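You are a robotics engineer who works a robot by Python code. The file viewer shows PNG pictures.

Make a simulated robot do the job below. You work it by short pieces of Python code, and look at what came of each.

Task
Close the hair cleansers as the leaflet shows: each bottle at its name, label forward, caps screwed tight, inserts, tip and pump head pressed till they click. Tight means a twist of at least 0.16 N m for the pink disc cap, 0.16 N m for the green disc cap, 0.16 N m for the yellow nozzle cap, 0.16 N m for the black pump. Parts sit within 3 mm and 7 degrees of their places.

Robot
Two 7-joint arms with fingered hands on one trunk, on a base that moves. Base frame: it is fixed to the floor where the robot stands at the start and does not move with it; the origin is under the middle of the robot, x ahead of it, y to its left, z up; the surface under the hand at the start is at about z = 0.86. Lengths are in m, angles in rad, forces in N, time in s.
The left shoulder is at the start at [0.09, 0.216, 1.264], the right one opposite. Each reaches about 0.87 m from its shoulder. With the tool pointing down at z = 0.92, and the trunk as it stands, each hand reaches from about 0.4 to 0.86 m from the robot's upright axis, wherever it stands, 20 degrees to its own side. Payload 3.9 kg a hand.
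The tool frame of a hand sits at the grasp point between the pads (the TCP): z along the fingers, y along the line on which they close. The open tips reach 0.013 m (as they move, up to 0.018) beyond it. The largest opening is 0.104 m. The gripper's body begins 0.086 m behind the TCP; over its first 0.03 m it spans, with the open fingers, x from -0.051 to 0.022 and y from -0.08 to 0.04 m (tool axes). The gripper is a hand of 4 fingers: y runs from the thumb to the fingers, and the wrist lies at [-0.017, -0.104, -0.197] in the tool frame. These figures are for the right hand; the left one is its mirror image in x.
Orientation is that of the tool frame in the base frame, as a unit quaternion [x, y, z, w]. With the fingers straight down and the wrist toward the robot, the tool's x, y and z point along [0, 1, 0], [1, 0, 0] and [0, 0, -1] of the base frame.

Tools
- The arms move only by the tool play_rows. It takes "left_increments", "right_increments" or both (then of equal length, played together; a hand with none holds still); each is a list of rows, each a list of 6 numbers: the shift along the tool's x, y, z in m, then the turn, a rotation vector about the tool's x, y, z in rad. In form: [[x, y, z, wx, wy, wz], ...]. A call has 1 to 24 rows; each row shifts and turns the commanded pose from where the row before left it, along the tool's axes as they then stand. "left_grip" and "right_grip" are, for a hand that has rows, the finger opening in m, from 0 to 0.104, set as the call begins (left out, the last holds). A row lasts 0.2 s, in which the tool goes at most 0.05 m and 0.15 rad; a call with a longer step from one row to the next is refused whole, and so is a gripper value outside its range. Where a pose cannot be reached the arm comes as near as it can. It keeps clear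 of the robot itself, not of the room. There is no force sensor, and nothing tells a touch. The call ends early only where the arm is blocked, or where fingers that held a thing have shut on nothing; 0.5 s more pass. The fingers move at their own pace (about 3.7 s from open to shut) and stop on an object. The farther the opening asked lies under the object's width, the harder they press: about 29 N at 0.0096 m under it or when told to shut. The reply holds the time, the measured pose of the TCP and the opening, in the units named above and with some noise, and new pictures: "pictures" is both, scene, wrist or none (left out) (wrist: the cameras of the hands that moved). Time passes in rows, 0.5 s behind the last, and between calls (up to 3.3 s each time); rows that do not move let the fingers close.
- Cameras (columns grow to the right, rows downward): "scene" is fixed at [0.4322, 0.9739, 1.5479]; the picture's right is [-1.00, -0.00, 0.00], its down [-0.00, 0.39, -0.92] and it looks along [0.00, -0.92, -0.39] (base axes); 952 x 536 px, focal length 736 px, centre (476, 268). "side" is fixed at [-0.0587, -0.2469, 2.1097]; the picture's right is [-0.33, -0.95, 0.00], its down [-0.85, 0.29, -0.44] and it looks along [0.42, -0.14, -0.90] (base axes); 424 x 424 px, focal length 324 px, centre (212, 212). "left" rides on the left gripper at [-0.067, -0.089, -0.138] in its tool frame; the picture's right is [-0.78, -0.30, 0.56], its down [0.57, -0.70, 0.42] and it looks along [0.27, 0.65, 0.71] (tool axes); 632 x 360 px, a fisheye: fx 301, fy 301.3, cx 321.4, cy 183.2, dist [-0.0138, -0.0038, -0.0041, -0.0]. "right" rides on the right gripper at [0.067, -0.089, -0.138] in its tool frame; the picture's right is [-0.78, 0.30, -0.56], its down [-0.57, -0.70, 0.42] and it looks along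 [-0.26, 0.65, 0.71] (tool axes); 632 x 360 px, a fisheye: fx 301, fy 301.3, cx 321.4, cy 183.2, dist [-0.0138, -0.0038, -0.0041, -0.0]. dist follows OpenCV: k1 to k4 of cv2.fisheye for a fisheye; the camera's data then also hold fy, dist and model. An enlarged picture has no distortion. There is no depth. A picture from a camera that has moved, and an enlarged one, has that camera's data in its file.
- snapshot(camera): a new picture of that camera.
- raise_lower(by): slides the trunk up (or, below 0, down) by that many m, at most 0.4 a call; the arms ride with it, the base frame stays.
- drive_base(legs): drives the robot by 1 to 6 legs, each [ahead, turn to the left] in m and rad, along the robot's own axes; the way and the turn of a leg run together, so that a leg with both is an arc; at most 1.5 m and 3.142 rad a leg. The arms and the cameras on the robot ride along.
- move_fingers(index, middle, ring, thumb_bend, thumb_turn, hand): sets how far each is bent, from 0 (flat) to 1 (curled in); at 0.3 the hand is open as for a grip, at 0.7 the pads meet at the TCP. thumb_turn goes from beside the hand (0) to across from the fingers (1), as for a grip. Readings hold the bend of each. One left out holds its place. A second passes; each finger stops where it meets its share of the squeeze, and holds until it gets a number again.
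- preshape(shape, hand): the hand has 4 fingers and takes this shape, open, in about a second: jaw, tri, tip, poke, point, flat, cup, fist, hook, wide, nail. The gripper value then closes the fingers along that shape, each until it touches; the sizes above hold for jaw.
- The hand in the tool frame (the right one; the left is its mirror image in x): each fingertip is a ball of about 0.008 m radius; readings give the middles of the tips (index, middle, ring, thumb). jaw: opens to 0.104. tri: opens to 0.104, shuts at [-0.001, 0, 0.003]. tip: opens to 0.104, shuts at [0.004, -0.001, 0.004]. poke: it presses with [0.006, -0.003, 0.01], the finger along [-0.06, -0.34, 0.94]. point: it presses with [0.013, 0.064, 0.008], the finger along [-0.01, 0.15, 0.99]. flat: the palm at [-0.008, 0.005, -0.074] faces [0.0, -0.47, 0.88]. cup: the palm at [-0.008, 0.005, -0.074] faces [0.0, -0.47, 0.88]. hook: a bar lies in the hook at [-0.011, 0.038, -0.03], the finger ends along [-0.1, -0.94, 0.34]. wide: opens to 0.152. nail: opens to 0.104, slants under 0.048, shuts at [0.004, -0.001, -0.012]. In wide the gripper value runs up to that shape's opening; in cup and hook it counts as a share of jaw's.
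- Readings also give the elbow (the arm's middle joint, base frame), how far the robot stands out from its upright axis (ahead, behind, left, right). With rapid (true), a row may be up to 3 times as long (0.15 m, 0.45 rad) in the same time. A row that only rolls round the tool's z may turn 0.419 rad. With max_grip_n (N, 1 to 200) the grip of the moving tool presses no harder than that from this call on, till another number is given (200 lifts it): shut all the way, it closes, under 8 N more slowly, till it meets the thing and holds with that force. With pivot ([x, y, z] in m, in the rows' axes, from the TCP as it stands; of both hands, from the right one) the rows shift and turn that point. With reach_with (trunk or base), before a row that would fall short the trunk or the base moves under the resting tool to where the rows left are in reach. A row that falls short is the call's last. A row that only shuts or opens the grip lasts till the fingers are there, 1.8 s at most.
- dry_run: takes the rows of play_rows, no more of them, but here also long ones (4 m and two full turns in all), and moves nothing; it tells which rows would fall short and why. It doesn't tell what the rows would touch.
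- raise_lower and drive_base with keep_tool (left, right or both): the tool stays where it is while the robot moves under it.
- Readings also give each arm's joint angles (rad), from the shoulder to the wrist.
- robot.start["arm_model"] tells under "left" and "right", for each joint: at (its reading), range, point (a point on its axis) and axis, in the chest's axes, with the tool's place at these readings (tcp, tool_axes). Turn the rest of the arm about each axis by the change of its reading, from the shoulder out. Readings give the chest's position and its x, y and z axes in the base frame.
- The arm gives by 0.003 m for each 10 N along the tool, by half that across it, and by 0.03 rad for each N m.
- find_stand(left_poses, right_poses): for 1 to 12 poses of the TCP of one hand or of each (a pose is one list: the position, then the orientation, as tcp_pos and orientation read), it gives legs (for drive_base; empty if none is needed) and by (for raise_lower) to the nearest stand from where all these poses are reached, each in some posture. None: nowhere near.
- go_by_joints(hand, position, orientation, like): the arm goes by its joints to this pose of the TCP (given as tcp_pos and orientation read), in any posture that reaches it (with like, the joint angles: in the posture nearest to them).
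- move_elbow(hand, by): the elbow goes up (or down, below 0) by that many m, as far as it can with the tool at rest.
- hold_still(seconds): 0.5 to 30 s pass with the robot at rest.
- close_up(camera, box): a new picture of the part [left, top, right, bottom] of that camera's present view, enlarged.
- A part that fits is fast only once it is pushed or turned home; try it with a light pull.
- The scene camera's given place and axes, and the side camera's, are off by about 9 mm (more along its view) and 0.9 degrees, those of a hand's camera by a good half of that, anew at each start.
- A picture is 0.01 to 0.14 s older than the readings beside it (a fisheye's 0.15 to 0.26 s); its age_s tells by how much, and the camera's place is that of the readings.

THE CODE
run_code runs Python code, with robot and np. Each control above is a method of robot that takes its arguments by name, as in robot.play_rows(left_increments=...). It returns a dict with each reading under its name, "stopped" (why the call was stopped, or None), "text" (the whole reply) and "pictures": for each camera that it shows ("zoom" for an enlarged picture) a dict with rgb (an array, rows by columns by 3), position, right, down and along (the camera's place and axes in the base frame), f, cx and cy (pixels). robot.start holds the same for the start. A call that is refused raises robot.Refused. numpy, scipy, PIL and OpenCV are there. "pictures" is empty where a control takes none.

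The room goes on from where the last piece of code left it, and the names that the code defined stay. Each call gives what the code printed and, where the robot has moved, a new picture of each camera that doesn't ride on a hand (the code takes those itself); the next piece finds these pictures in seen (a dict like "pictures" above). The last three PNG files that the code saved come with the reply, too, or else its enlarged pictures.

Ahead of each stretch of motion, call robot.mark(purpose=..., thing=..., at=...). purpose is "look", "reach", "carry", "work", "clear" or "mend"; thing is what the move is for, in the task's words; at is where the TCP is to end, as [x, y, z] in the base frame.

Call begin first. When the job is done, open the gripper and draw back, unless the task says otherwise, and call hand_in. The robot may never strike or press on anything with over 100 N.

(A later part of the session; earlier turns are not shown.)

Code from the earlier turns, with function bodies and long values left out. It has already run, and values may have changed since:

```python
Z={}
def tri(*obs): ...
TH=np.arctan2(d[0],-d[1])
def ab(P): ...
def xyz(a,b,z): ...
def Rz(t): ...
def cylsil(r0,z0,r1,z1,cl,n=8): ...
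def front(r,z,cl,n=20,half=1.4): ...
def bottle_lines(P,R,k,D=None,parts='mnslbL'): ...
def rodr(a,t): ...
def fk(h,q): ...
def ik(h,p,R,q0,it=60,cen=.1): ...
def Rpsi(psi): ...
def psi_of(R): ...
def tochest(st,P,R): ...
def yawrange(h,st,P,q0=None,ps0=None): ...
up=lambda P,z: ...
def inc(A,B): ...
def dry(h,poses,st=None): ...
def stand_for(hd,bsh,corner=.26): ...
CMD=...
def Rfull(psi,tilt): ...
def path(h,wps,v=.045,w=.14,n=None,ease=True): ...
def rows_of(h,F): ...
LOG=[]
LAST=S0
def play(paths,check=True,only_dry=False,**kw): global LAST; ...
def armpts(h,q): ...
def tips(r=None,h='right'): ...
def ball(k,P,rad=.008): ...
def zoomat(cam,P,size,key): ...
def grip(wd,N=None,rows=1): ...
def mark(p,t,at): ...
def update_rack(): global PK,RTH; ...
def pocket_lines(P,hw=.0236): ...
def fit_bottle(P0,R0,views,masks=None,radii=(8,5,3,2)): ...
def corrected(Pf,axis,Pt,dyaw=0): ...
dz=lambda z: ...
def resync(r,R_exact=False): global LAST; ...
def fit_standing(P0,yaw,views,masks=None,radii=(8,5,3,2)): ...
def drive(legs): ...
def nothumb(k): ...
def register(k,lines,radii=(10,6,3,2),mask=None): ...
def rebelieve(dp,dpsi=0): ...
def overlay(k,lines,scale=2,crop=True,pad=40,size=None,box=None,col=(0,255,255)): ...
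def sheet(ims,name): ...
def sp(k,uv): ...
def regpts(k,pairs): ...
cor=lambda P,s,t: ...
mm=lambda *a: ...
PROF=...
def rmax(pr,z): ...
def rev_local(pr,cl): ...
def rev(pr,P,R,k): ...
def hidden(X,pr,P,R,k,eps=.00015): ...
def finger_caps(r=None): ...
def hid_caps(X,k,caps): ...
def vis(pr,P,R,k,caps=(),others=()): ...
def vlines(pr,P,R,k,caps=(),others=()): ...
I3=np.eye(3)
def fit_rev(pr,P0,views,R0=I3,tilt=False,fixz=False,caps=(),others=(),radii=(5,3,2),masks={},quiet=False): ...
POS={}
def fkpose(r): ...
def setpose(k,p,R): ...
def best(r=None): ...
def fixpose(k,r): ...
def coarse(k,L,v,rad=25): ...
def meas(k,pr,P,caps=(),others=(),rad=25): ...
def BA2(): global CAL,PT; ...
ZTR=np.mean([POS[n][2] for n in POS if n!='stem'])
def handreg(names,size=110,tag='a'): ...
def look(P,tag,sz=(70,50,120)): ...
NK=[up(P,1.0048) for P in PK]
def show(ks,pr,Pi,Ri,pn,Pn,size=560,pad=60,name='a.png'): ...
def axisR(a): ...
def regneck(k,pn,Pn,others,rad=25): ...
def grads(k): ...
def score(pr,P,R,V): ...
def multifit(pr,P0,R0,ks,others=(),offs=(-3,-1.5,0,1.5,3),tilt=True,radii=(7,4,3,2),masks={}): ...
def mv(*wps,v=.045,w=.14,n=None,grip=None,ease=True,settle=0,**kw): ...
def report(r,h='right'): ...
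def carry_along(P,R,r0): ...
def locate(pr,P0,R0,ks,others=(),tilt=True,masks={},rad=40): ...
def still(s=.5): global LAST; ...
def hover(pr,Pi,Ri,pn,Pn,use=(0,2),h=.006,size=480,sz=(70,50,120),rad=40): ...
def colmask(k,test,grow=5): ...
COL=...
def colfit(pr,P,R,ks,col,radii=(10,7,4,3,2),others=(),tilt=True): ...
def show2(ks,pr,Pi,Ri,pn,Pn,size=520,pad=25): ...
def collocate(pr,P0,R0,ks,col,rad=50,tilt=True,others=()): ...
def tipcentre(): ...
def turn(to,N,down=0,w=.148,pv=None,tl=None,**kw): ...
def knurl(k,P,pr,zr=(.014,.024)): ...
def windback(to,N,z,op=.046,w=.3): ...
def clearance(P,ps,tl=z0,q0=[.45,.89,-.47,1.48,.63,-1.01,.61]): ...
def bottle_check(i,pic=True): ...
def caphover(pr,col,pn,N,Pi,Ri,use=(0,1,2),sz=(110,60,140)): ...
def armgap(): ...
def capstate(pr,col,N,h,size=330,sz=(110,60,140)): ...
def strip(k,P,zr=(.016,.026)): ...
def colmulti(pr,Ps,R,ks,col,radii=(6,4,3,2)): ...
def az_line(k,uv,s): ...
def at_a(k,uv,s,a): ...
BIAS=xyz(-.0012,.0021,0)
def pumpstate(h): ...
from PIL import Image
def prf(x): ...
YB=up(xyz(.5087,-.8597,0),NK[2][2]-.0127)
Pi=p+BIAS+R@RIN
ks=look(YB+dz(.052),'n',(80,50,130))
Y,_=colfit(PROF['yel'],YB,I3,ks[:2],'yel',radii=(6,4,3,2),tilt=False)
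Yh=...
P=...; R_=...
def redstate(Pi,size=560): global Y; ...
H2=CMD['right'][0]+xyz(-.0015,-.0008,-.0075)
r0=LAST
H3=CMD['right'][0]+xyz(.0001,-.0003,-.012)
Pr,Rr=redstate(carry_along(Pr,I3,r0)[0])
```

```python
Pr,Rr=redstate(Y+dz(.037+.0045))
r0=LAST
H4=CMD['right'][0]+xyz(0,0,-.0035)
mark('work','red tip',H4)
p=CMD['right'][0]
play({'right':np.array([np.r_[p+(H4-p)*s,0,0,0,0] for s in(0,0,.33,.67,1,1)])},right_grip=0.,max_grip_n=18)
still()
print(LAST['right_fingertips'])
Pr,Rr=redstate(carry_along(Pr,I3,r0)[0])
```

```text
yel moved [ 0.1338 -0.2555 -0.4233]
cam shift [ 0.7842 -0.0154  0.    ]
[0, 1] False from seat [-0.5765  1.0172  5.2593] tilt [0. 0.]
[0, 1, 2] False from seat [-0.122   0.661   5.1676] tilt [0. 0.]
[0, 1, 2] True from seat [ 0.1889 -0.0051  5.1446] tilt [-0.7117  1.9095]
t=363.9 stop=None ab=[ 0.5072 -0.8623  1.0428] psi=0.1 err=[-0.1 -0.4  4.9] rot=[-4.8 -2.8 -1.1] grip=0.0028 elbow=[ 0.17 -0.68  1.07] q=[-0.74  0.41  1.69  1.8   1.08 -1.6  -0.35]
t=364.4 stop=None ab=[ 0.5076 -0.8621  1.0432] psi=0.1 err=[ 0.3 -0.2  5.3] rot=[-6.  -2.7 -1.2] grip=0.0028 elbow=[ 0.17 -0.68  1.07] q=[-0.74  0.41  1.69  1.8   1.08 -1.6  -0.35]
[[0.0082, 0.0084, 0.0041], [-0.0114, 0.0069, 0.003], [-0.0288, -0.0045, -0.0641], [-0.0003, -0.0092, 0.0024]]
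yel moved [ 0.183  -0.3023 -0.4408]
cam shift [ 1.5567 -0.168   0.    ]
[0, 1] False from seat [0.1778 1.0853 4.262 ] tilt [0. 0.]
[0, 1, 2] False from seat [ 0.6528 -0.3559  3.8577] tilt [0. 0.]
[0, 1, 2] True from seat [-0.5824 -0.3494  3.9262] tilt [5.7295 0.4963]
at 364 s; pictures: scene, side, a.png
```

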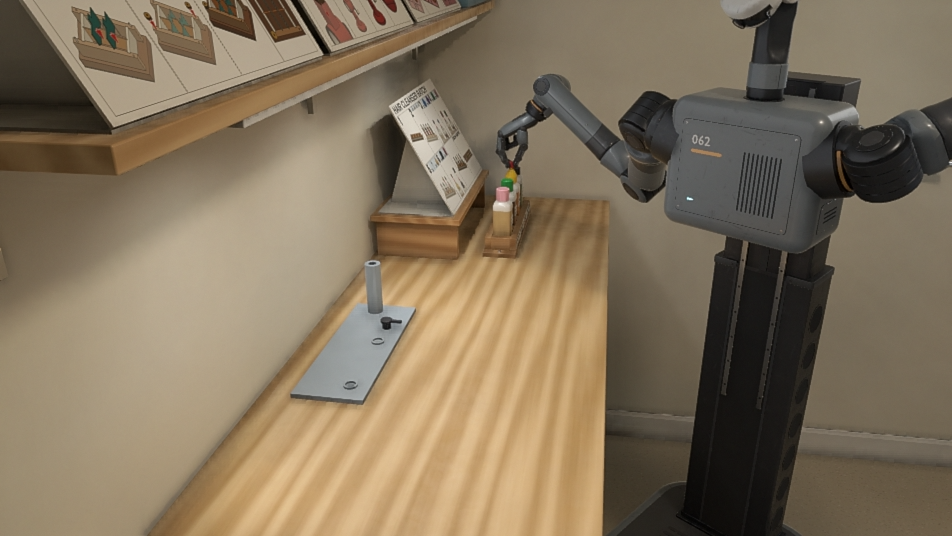

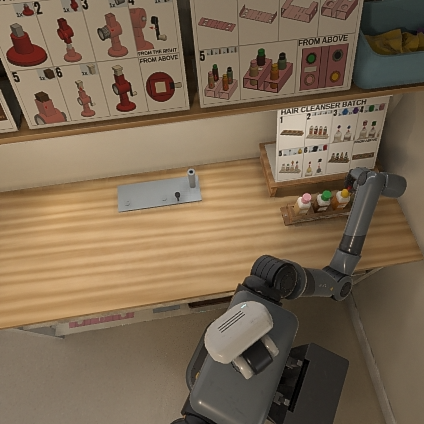

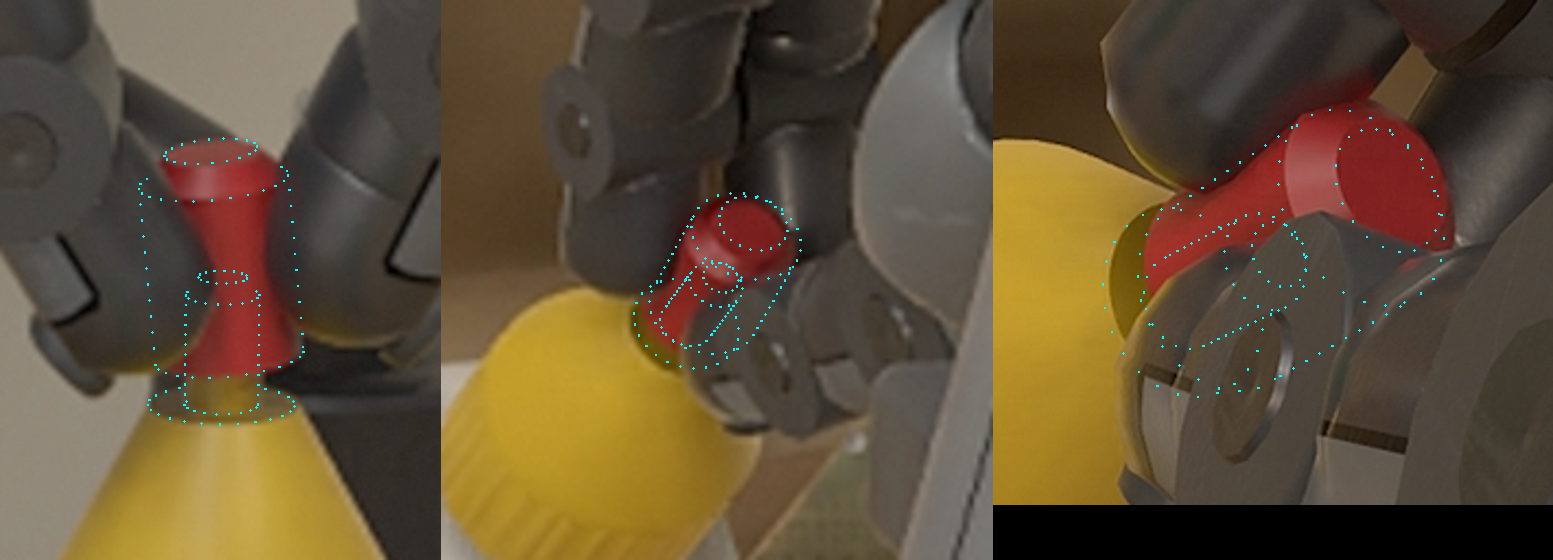

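```python
a=robot.close_up(camera='side',box=[325,140,385,185])['pictures']['zoom']['rgb'];Image.fromarray(a).resize((a.shape[1]*3,a.shape[0]*3),Image.LANCZOS).save('a.png')
a=robot.close_up(camera='scene',box=[420,135,500,185])['pictures']['zoom']['rgb'];Image.fromarray(a).save('b.png')
a=robot.snapshot(camera='right')['pictures']['right']['rgb'];Image.fromarray(a).resize((1264,720)).save('c.png')
import glob,os
print(len(glob.glob('*.png')),os.getcwd(),sorted(glob.glob('*.png'),key=os.path.getmtime)[:60])
```

```text
6 /workdir/runs/start0 ['leaf.png', 'left.png', 'right.png', 'a.png', 'b.png', 'c.png']
at 364 s; pictures: a.png, b.png, c.png
```

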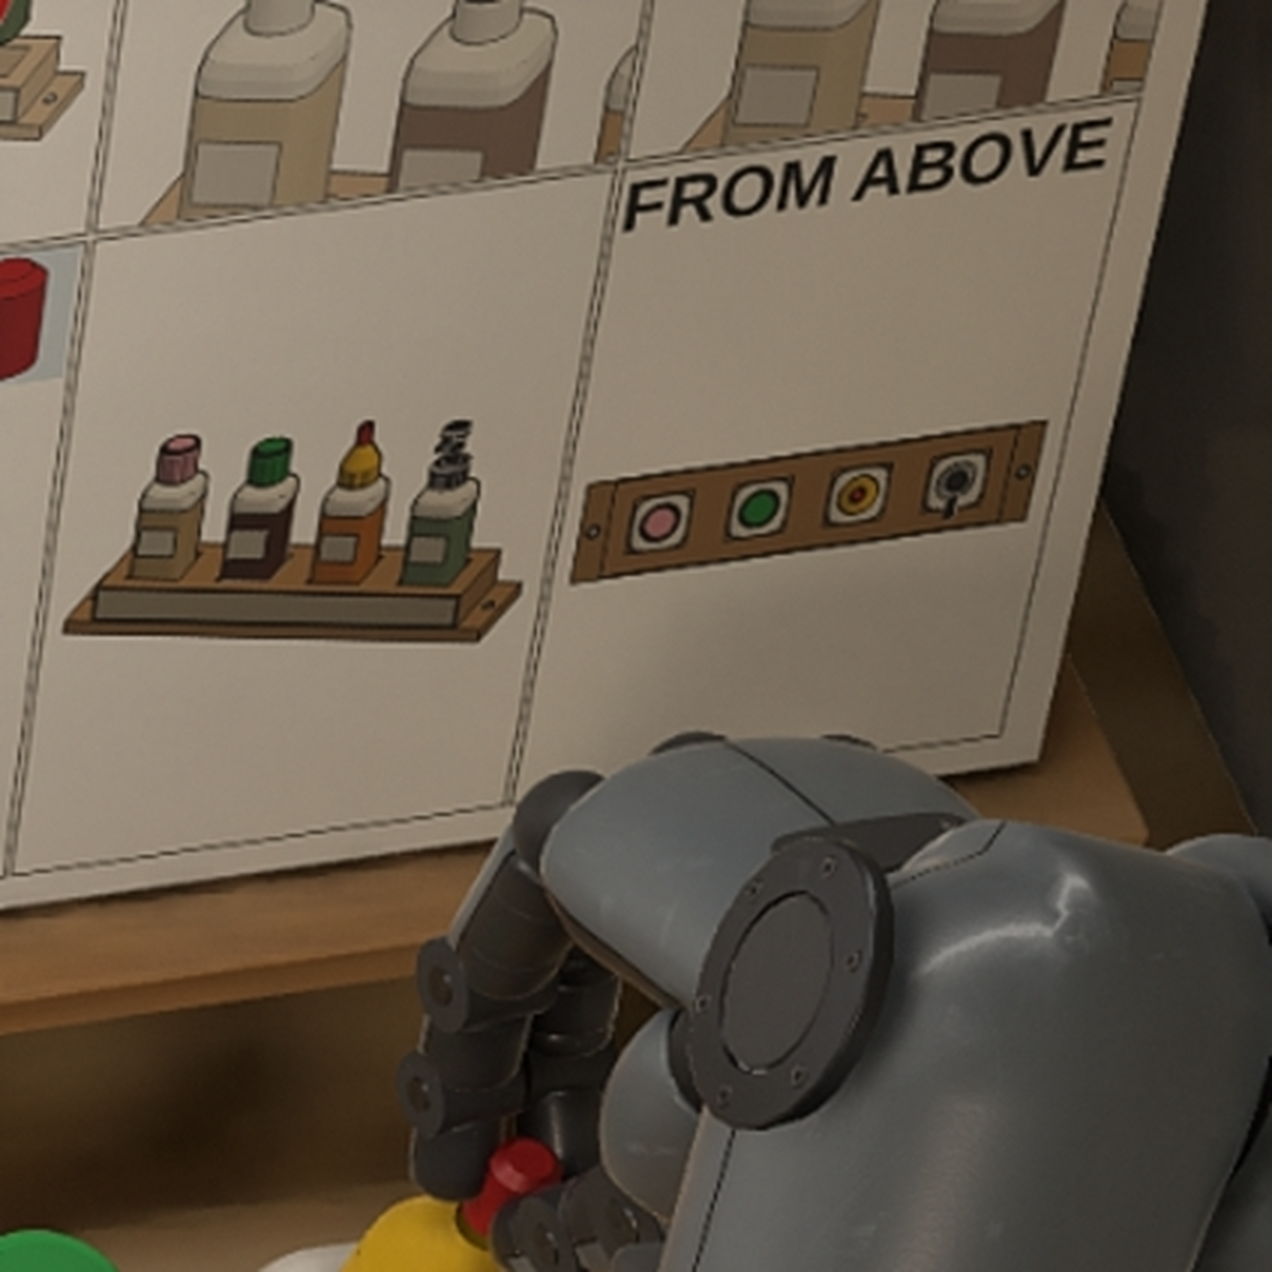

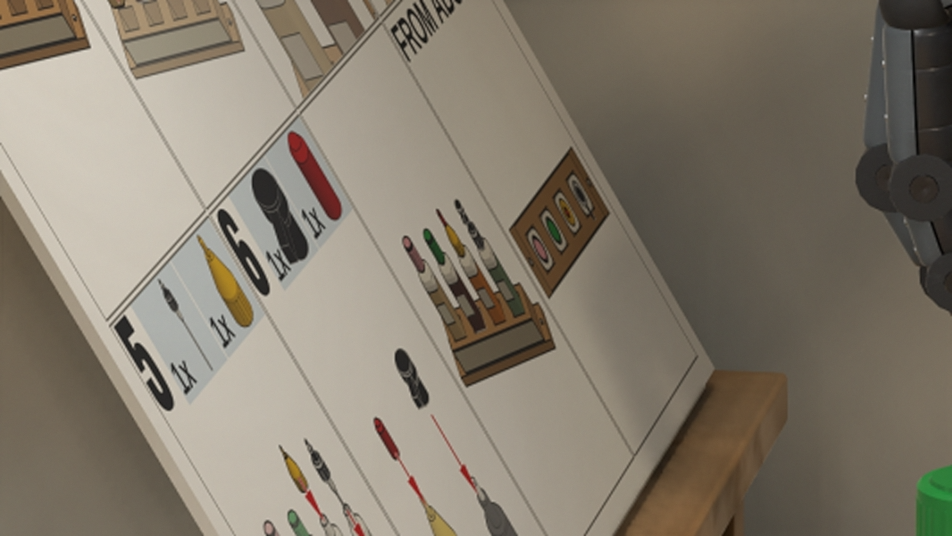

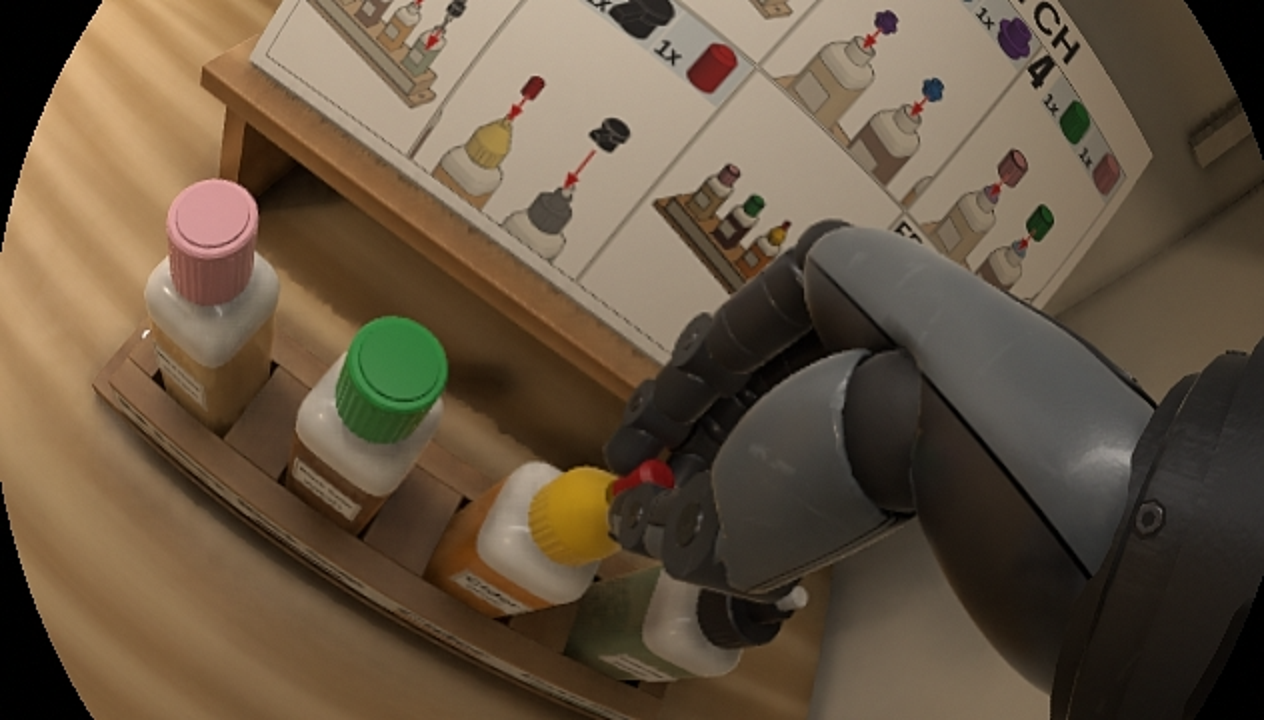

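```python
a=robot.close_up(camera='right',box=[372,102,404,134])['pictures']['zoom']['rgb'];Image.fromarray(a).resize((900,900),Image.LANCZOS).save('a.png')
zoomat('scene',Y+dz(.045),30,'sc_x');Image.fromarray(Z['sc_x']['rgb']).save('b.png')
for r,c in LOG:
    if 60<r['time_s']<175:
        p,R=best(r);pc,Rc=c['right']
        if pc[2]<1.04 and ab(pc)[1]<-.65 and r['right_grip_width']<.035: print(f"{r['time_s']:.1f} ab={ab(pc).round(4)} z={p[2]:.4f} err={(ab(p-pc)*1000).round(1)} w={r['right_grip_width']}")
```

```text
100.3 ab=[ 0.507  -0.6978  1.0331] z=1.0330 err=[ 0.1 -0.  -0.1] w=0.0037
102.0 ab=[ 0.5051 -0.7011  1.0321] z=1.0320 err=[-0.5  0.2 -0.1] w=0.0037
103.5 ab=[ 0.5037 -0.7005  1.0209] z=1.0200 err=[-0.8 -0.3 -0.9] w=0.0037
104.8 ab=[ 0.5037 -0.7005  1.0134] z=1.0173 err=[-1.1 -0.2  3.9] w=0.0049
105.3 ab=[ 0.5037 -0.7005  1.0114] z=1.0172 err=[-1.7 -0.1  5.8] w=0.0049
106.8 ab=[ 0.5037 -0.7005  1.0214] z=1.0217 err=[-0.4  0.9  0.4] w=0.0016
107.3 ab=[ 0.5037 -0.7005  1.0184] z=1.0193 err=[-0.3  0.5  0.9] w=0.0035
108.7 ab=[ 0.5037 -0.7005  1.0184] z=1.0195 err=[-0.5  0.7  1.1] w=0.0269
122.5 ab=[ 0.5079 -0.7759  1.0298] z=1.0300 err=[ 1.1 -0.1  0.2] w=0.0049
124.4 ab=[ 0.5089 -0.7757  1.0222] z=1.0222 err=[0.5 0.6 0.1] w=0.0038
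126.1 ab=[ 0.5089 -0.7757  1.0112] z=1.0166 err=[0.5 0.5 5.5] w=0.007
127.6 ab=[ 0.5089 -0.7757  1.0222] z=1.0226 err=[ 0.5 -0.2  0.4] w=0.0055
129.0 ab=[ 0.5089 -0.7757  1.0222] z=1.0228 err=[0.5 0.  0.7] w=0.0264
142.0 ab=[ 0.5087 -0.7012  1.039 ] z=1.0383 err=[ 1.  -0.3 -0.7] w=0.023
144.1 ab=[ 0.5089 -0.7024  1.0172] z=1.0175 err=[0.7 0.2 0.4] w=0.0237
145.6 ab=[ 0.5089 -0.7024  1.0127] z=1.0172 err=[ 0.7 -0.1  4.5] w=0.0241
151.4 ab=[ 0.5112 -0.7024  1.0137] z=1.0148 err=[-0.3 -0.7  1.2] w=0.0241
158.4 ab=[ 0.5099 -0.7024  1.0142] z=1.0135 err=[ 1.3 -0.2 -0.7] w=0.0246
162.0 ab=[ 0.5104 -0.702   1.0122] z=1.0129 err=[2.  1.2 0.8] w=0.0239
164.7 ab=[ 0.5061 -0.7016  1.0115] z=1.0106 err=[-0.  -0.2 -0.8] w=0.0239
171.3 ab=[ 0.5095 -0.7021  1.0115] z=1.0108 err=[-0.   0.6 -0.7] w=0.0226
174.0 ab=[ 0.5117 -0.7037  1.0105] z=1.0101 err=[ 0.1  0.3 -0.4] w=0.0226
at 364 s; pictures: a.png, b.png
```

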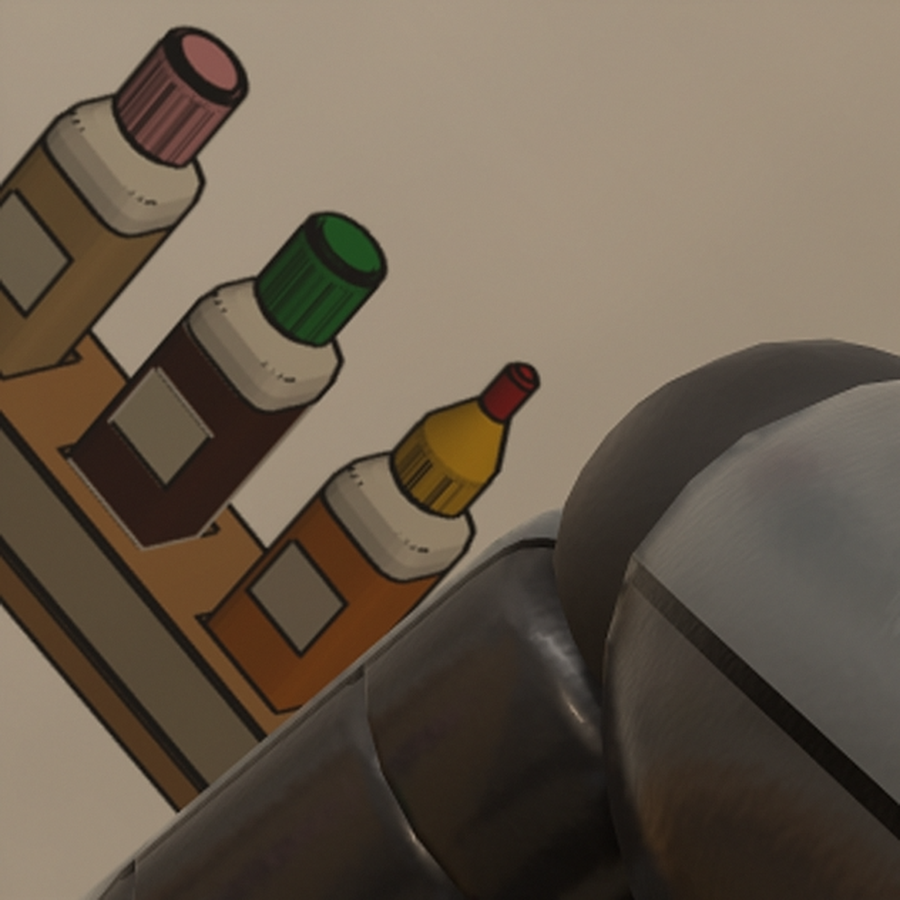

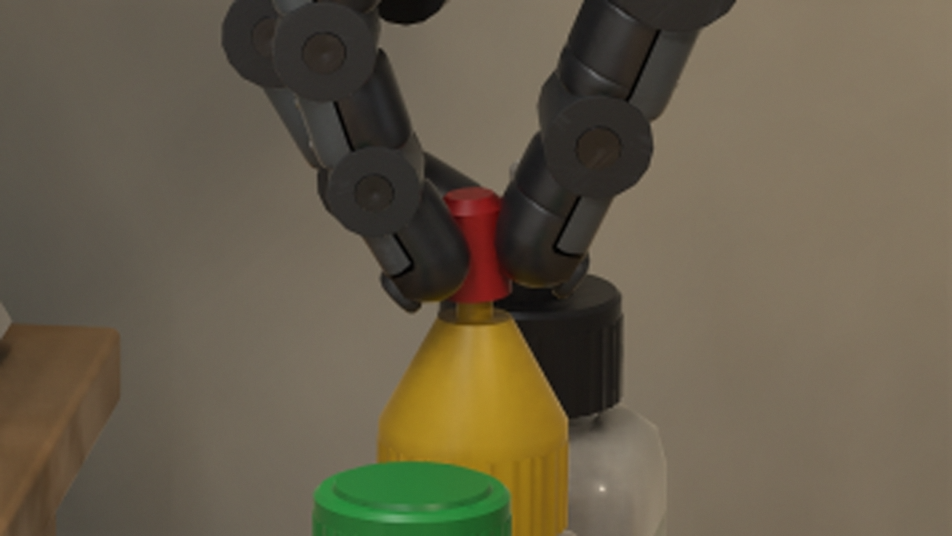

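```python
r0=LAST
p=CMD['right'][0];H5=p+xyz(-.0004,0,-.0045)
mark('work','red tip',H5)
play({'right':np.array([np.r_[p+(H5-p)*s,0,0,0,0] for s in(.33,.67,1,1)])})
print(LAST['right_fingertips'])
zoomat('scene',Y+dz(.045),30,'sc_x');Image.fromarray(Z['sc_x']['rgb']).save('b.png')
Pr,Rr=redstate(carry_along(Pr,I3,r0)[0])
```

```text
t=365.5 stop=None ab=[ 0.5081 -0.8618  1.0394] psi=0.1 err=[1.2 0.1 6. ] rot=[-8.  -3.7 -2.3] grip=0.0029 elbow=[ 0.17 -0.68  1.06] q=[-0.73  0.41  1.69  1.8   1.08 -1.59 -0.36]
[[0.0082, 0.0084, 0.0041], [-0.0114, 0.0069, 0.003], [-0.0288, -0.0045, -0.0641], [-0.0003, -0.0092, 0.0024]]
yel moved [-0.0877  0.0141  0.1569]
cam shift [ 0.4309 -0.2581  0.    ]
[0, 1] False from seat [ 0.0414  0.6543 -0.27  ] tilt [0. 0.]
[0, 1, 2] False from seat [ 1.4162 -0.2197 -0.4434] tilt [0. 0.]
[0, 1, 2] True from seat [ 0.3472 -0.6942 -0.5859] tilt [3.8191 1.3604]
at 366 s; pictures: scene, side, b.png, a.png
```

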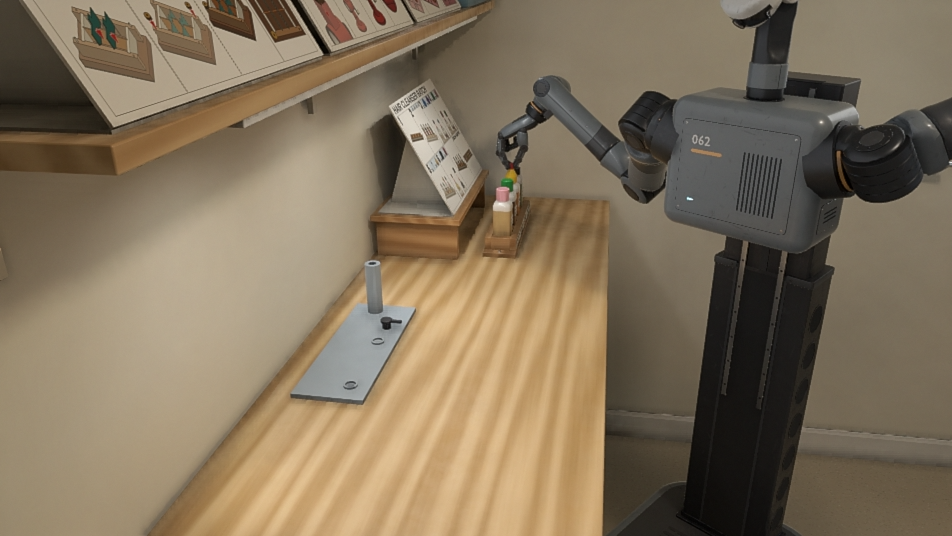

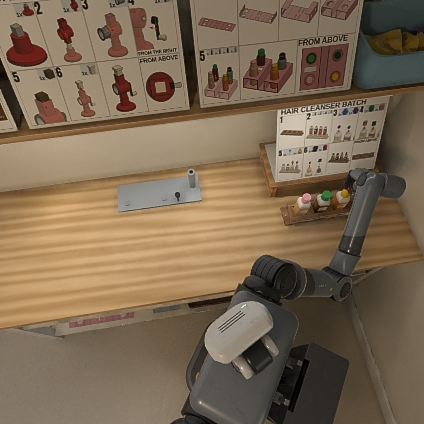

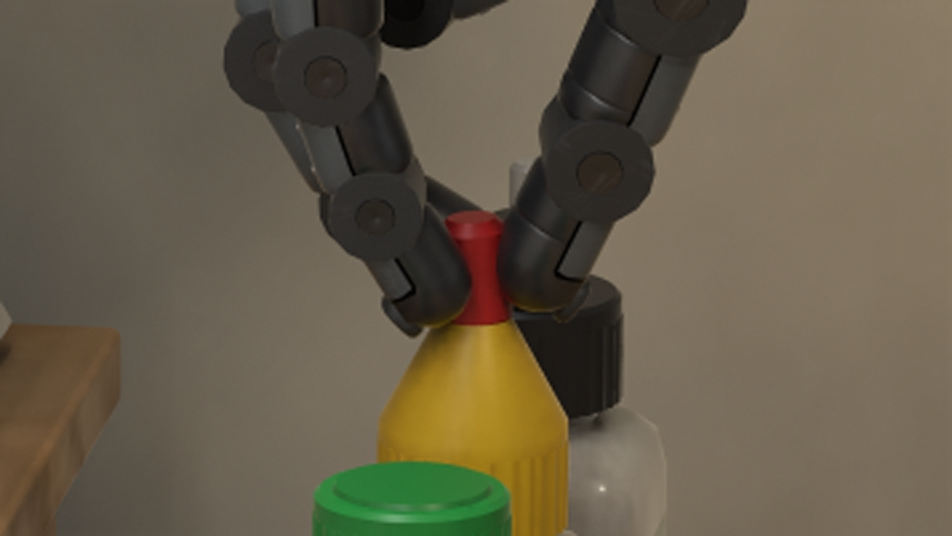

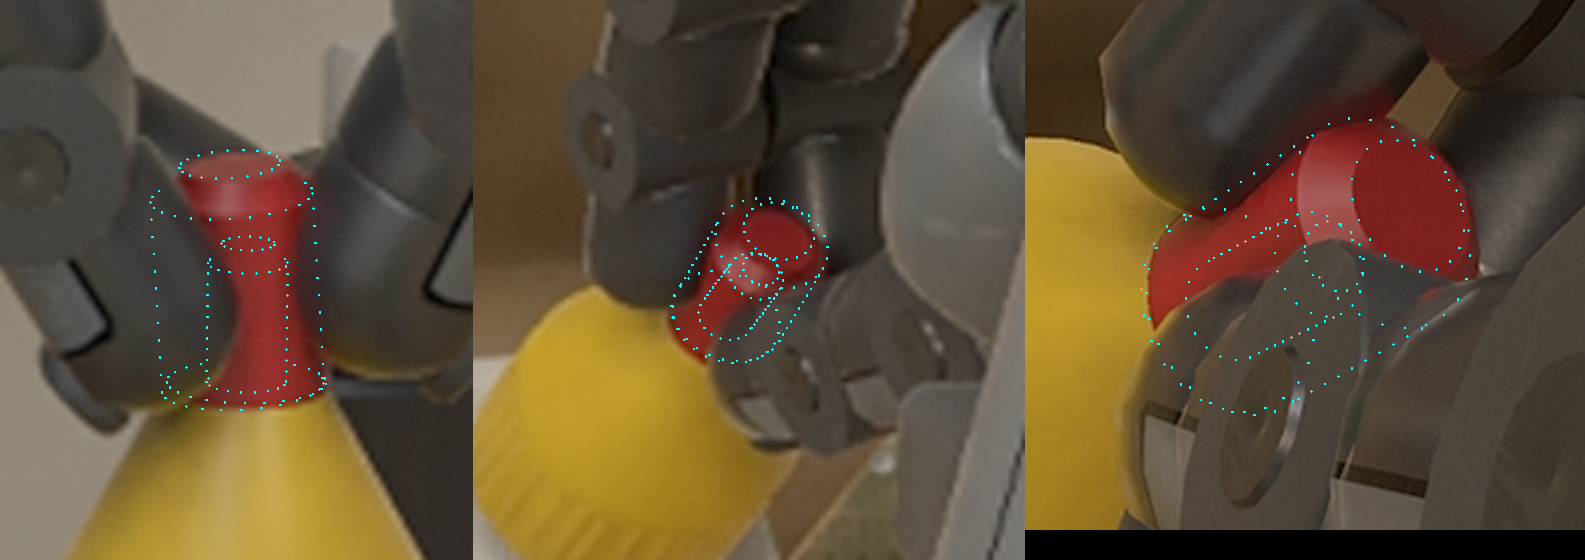

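```python
p=CMD['right'][0]
mark('work','red tip',up(p,1.043))
play({'right':np.array([np.r_[up(p+xyz(a,0,0),z),0,0,0,0] for a,z in((0,p[2]-.0012),(0,p[2]-.0012),(.0004,1.037),(.0007,1.041),(.0007,1.043),(.0007,1.043))])})
print(LAST['right_fingertips'])
zoomat('scene',Y+dz(.045),30,'sc_y');Image.fromarray(np.hstack([Z['sc_x']['rgb'][:,250:720],Z['sc_y']['rgb'][:,250:720]])).save('b.png')
Y0=Y.copy();Y=Y0+dz(.002)
Pr,Rr=redstate(Y+dz(.037));Y=Y0
```

```text
t=366.8 stop=None ab=[ 0.5085 -0.8625  1.0415] psi=0.0 err=[ 0.9 -0.6 -1.5] rot=[ 1.1  2.9 -0.9] grip=0.0028 elbow=[ 0.17 -0.68  1.07] q=[-0.74  0.41  1.69  1.8   1.08 -1.6  -0.35]
[[0.0073, 0.0105, 0.0036], [-0.0114, 0.0069, 0.003], [-0.0288, -0.0045, -0.0641], [0.0004, -0.0088, 0.0022]]
yel moved [ 0.2408 -0.2987 -1.4768]
cam shift [0.4361 0.164  0.    ]
[0, 1] False from seat [-0.2463  0.7501 -0.165 ] tilt [0. 0.]
[0, 1, 2] False from seat [-0.3789  0.8496  2.4536] tilt [0. 0.]
[0, 1, 2] True from seat [-0.8366  0.7289  2.4931] tilt [1.989 0.453]
at 367 s; pictures: scene, side, b.png, a.png
```

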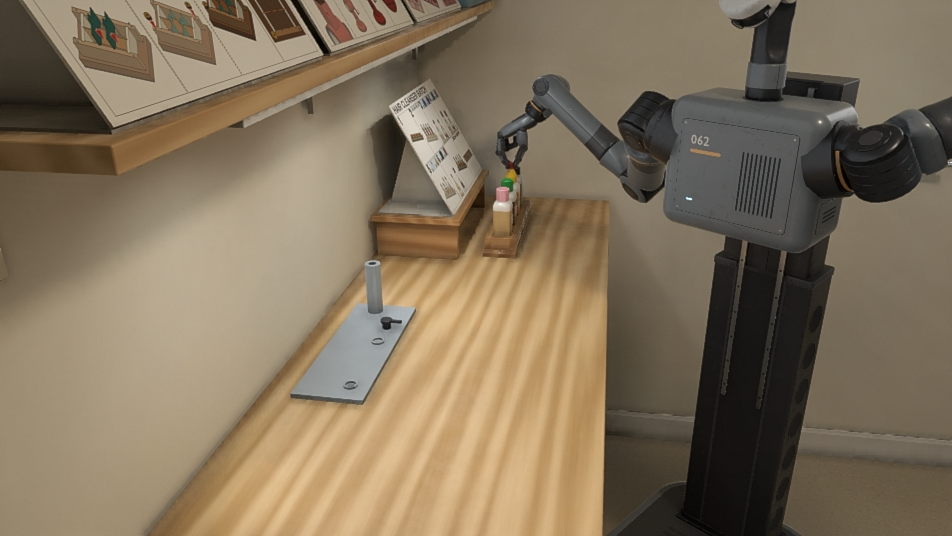

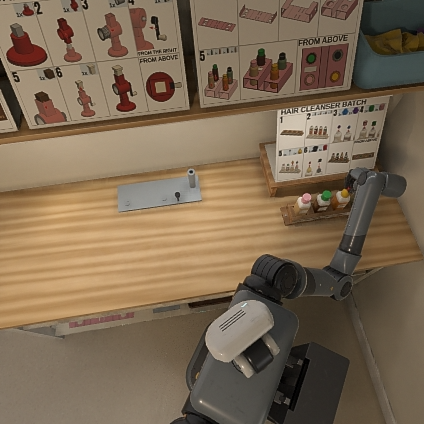

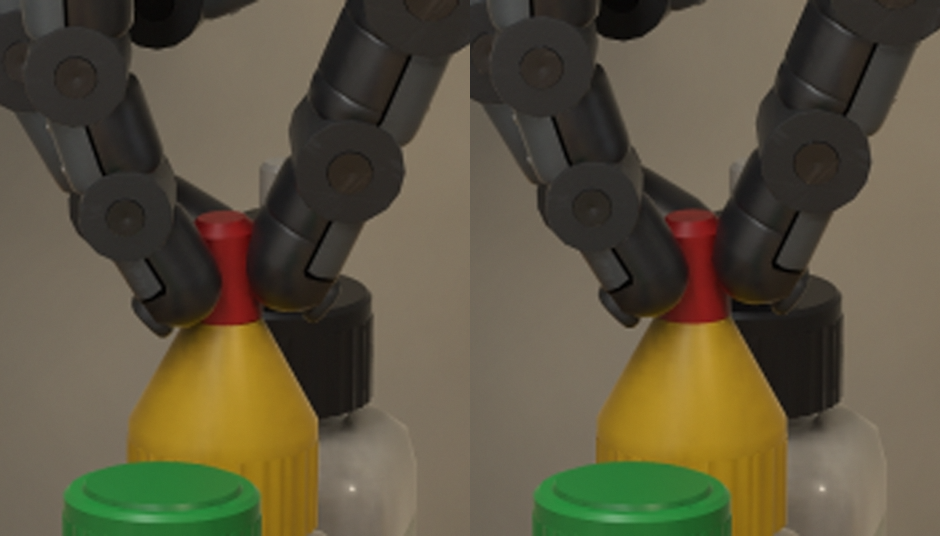

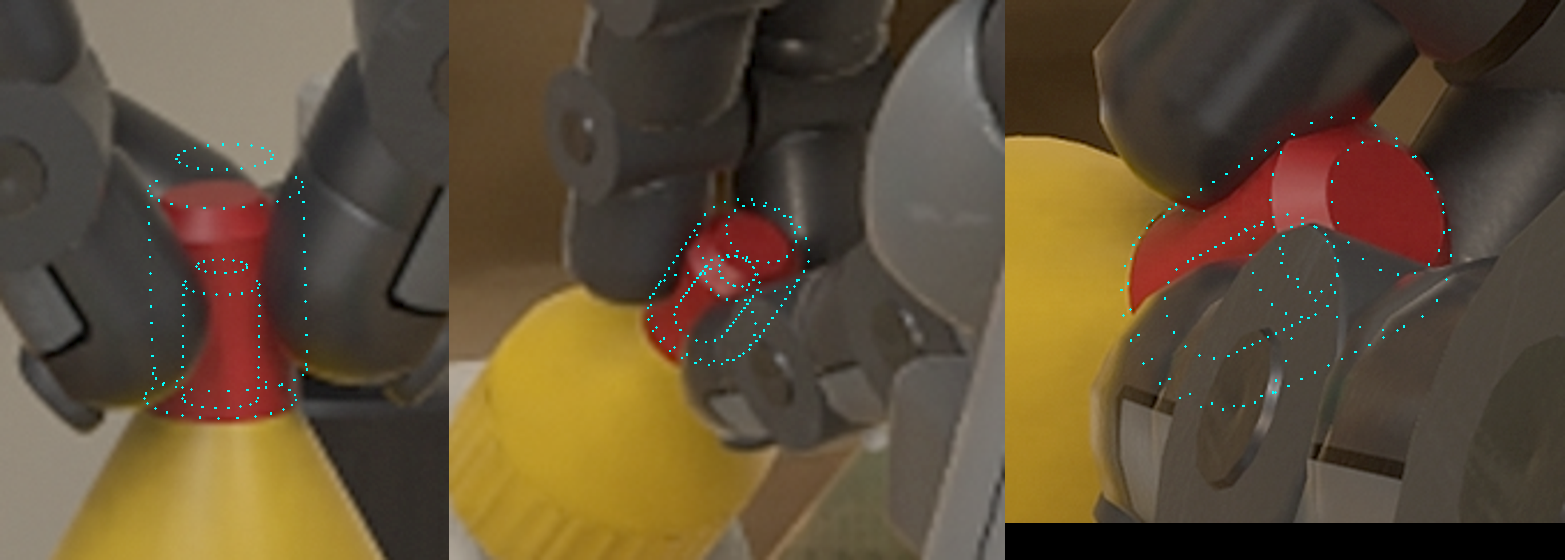

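```python
p=CMD['right'][0]
play({'right':np.array([np.r_[p+dz(.002),0,0,0,0]]*2)})
print(LAST['right_fingertips'])
zoomat('scene',Y+dz(.045),30,'sc_y');Image.fromarray(np.hstack([Z['sc_x']['rgb'][:,250:720],Z['sc_y']['rgb'][:,250:720]])).save('b.png')
zoomat('scene',POS['head']+xyz(-.01,0,.01),50,'sc_h');zoomat('side',POS['head']+xyz(-.01,0,.01),24,'si_h')
sheet([overlay(k,vlines(PROF['head'],POS['head'],I3,k),size=600,pad=pad) for k,pad in(('sc_h',200),('si_h',110))],'a.png')
```

```text
t=367.5 stop=None ab=[ 0.5074 -0.8627  1.044 ] psi=0.0 err=[-0.2 -0.8 -1. ] rot=[-0.6  3.3 -0.8] grip=0.0023 elbow=[ 0.17 -0.68  1.07] q=[-0.74  0.42  1.7   1.8   1.09 -1.6  -0.35]
[[0.0073, 0.0105, 0.0036], [-0.0114, 0.0069, 0.003], [-0.0288, -0.0045, -0.0641], [0.0004, -0.0088, 0.0022]]
at 368 s; pictures: scene, side, b.png, a.png
```

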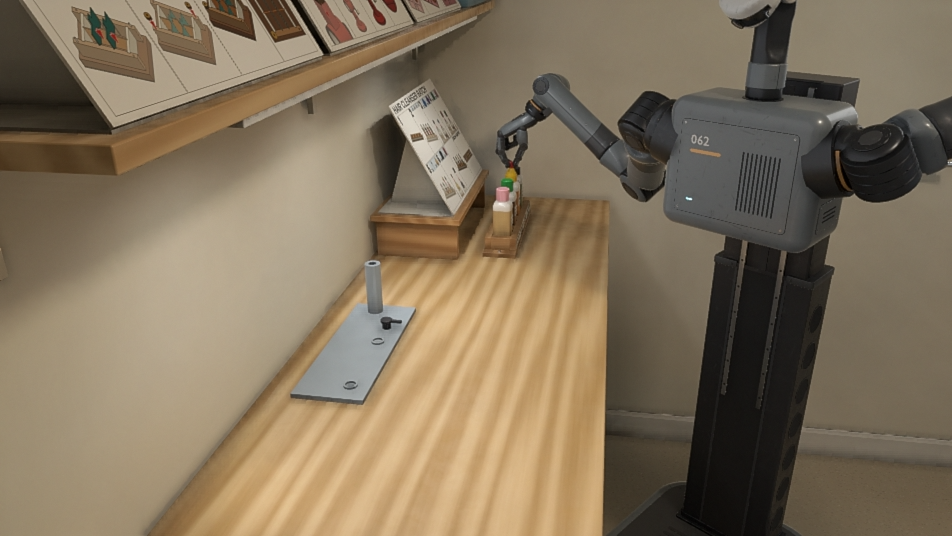

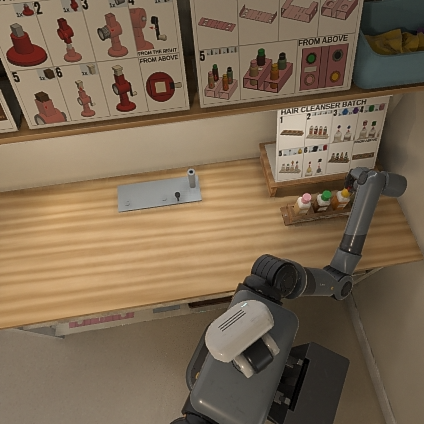

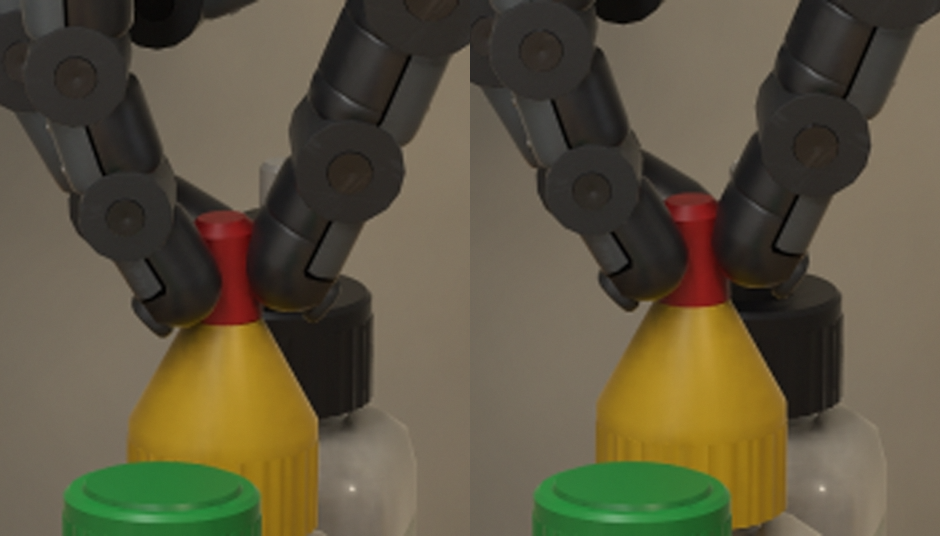

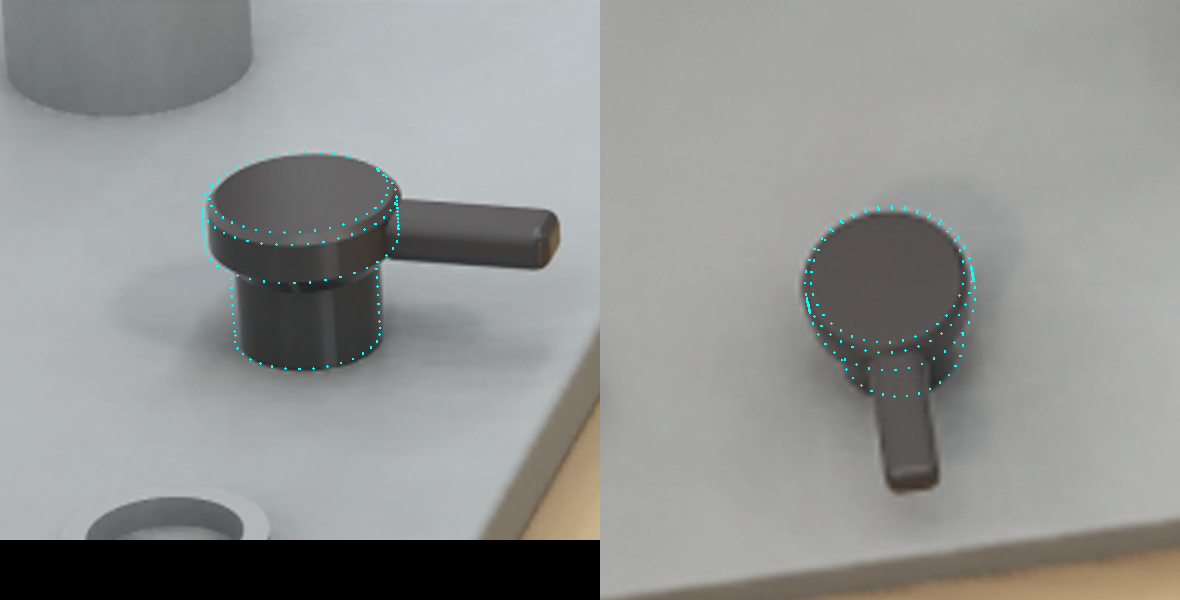

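```python
def spout(P,R,L=.031,w=.0035,z0_=.0135,z1=.0192):
    "edges of the spout; R's x axis runs along it"
    s=np.linspace(.0135,L-.001,14);out=[]
    for y,z in((w,z0_),(-w,z0_),(w,z1),(-w,z1)): out.append(np.c_[s,s*0+y,s*0+z])
    t=np.linspace(-1,1,6)
    for z in(z0_,z1): out.append(np.c_[t*0+L,t*w*.8,t*0+z])
    return [l@R.T+P for l in out]
Ph,_=fit_rev(PROF['head'],POS['head'],['sc_h','si_h'],fixz=True);print(ab(Ph))
E,e=tri(('sc_h',sp('sc_h',(548,241)),1),('si_h',sp('si_h',(913,481)),1));d=ab(E-Ph);print(d*1000,e*1000,np.degrees(np.arctan2(d[1],d[0])))
yaw=np.degrees(np.arctan2(d[1],d[0]))
sheet([overlay(k,vlines(PROF['head'],Ph,I3,k)+spout(Ph,Rz(np.radians(yaw)+TH)),size=600,pad=pad) for k,pad in(('sc_h',60),('si_h',40))],'a.png')
for ps in (50,55,60,-65,-80,-90):
    G=up(POS['head'],ZTR+.0205);Hh=up(NK[3]-BIAS,1.062)
    t=dry('right',[(up(CMD['right'][0],1.08),Rpsi(0)),(xyz(.55,-.7,1.085),Rpsi(ps*.1)),(xyz(.62,-.44,1.04),Rpsi(ps*.4)),(G+dz(.035),Rpsi(ps)),(G,Rpsi(ps)),(G+dz(.035),Rpsi(ps)),(xyz(.62,-.44,1.04),Rpsi(ps)),(xyz(.55,-.7,1.085),Rpsi(ps)),(Hh+dz(.02),Rpsi(ps)),(Hh,Rpsi(ps)),(Hh-dz(.028),Rpsi(ps))])
    print(ps,t[:500])
```

```text
fit n 224 med px 0.54
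[ 0.6745 -0.21    0.8706]
[-31.0047  -0.0887  16.0297] [0.0706 0.0706] -179.83616228863232
50 every row is in reach
55 right hand would fall short: row 9, 10, 11 (row 9: the arm is stretched; short by 0.009 m and 0.0 rad; no clear posture reaches the last pose from here; it does with the base -0.2 m ahead and 0.0 to the left; it does with the tool turned by [-0.262, 0.0, 0.0] rad about the base axes; with reach_with the robot looks for a place from which the rows are in reach)
60 right hand would fall short: row 9, 10, 11 (row 9: the arm is stretched; short by 0.018 m and 0.0 rad; no clear posture reaches the last pose from here; it does with the base -0.2 m ahead and 0.0 to the left; it does with the tool turned by [-0.332, -0.401, 0.0] rad about the base axes; with reach_with the robot looks for a place from which the rows are in reach)
-65 every row is in reach
-80 every row is in reach
-90 every row is in reach
at 368 s; pictures: scene, side, a.png
```

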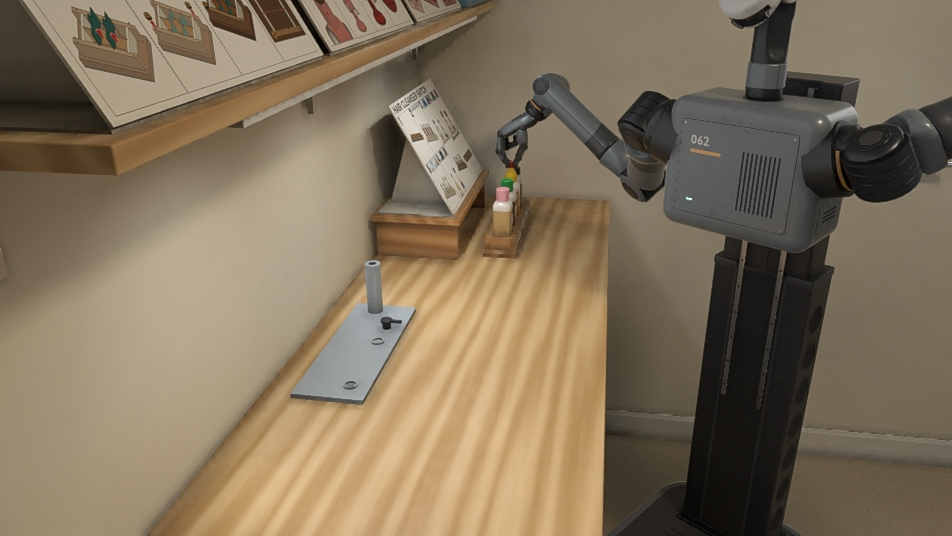

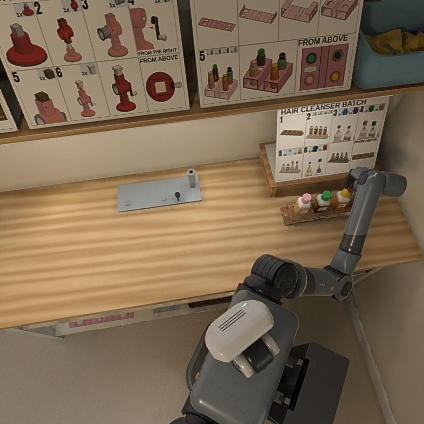

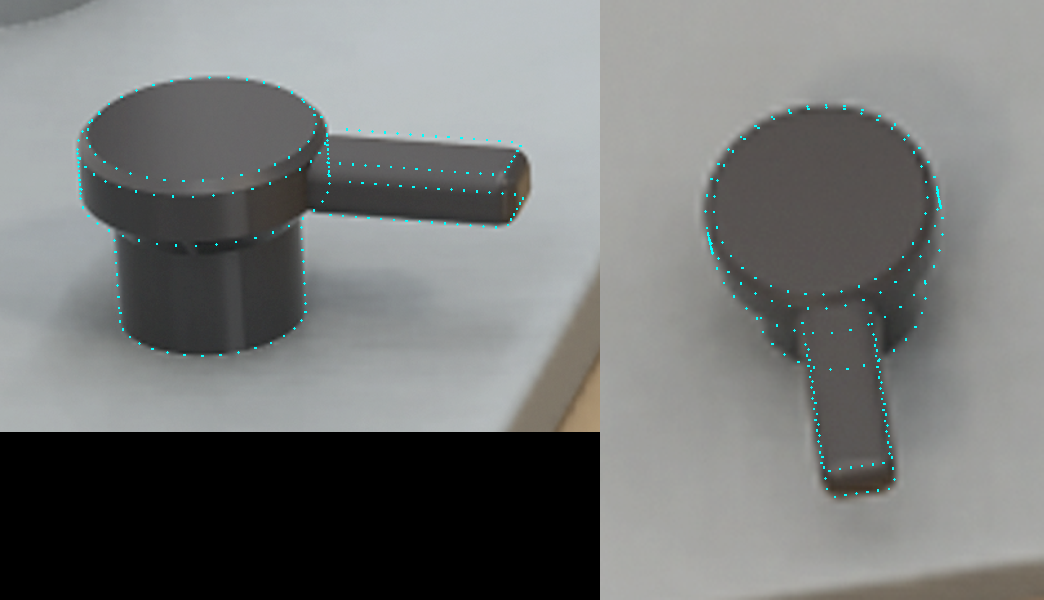

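```python
POS['head']=(Ph+POS['head'])/2
PS=-95;HP=np.array([-.001,.001,.0035])
G=up(POS['head']-Rpsi(PS)@HP,ZTR+.0200)
p=CMD['right'][0];p1=up(p,1.0402)
mark('clear','red tip',p1)
play({'right':np.array([np.r_[(p+p1)/2,0,0,0,0],np.r_[p1,0,0,0,0]])})
grip(.03)
zoomat('scene',Y+dz(.045),30,'sc_y');Image.fromarray(np.hstack([Z['sc_x']['rgb'][:,250:720],Z['sc_y']['rgb'][:,250:720]])).save('b.png')
wps=[(up(p1,1.068),0),(xyz(.515,-.83,1.082),-5),(xyz(.545,-.7,1.08),-24),(xyz(.605,-.46,1.02),-60),(xyz(.642,-.30,.962),-85),(G+dz(.032),PS)]
F=path('right',wps,.047,.14);print(len(F));print(np.c_[np.array([ab(f[:3]) for f in F]),F[:,3]].round(3))
mv(*wps,v=.047,only_dry=True)
```

```text
t=368.1 stop=None ab=[ 0.5081 -0.8621  1.0411] psi=0.0 err=[ 0.5 -0.2  0.9] rot=[-0.6  0.8 -0.3] grip=0.0023 elbow=[ 0.17 -0.68  1.07] q=[-0.74  0.41  1.69  1.8   1.08 -1.6  -0.35]
t=369.6 stop=None ab=[ 0.5079 -0.862   1.041 ] psi=0.0 err=[ 0.3 -0.1  0.8] rot=[-0.7  0.7 -0.3] grip=0.0302 elbow=[ 0.17 -0.68  1.07] q=[-0.74  0.41  1.69  1.8   1.08 -1.6  -0.35]
   tips [[0.0085, 0.0238, 0.004], [-0.0105, 0.0233, 0.004], [-0.0302, -0.0073, -0.0549], [0.0004, -0.0238, 0.0034]]
17
[[  0.508  -0.862   1.063   0.   ]
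 [  0.516  -0.827   1.082  -5.532]
 [  0.526  -0.782   1.082 -12.131]
 [  0.536  -0.737   1.081 -18.573]
 [  0.547  -0.693   1.08  -25.085]
 [  0.558  -0.648   1.075 -31.632]
 [  0.569  -0.605   1.065 -38.096]
 [  0.579  -0.562   1.053 -44.491]
 [  0.59   -0.52    1.039 -50.873]
 [  0.601  -0.478   1.025 -57.311]
 [  0.611  -0.435   1.012 -63.96 ]
 [  0.62   -0.392   0.998 -70.946]
 [  0.629  -0.35    0.982 -77.759]
 [  0.639  -0.309   0.966 -83.836]
 [  0.652  -0.268   0.949 -88.856]
 [  0.668  -0.229   0.931 -93.135]
 [  0.676  -0.209   0.923 -95.   ]]
17 rows every row is in reach
at 370 s; pictures: scene, side, b.png
```

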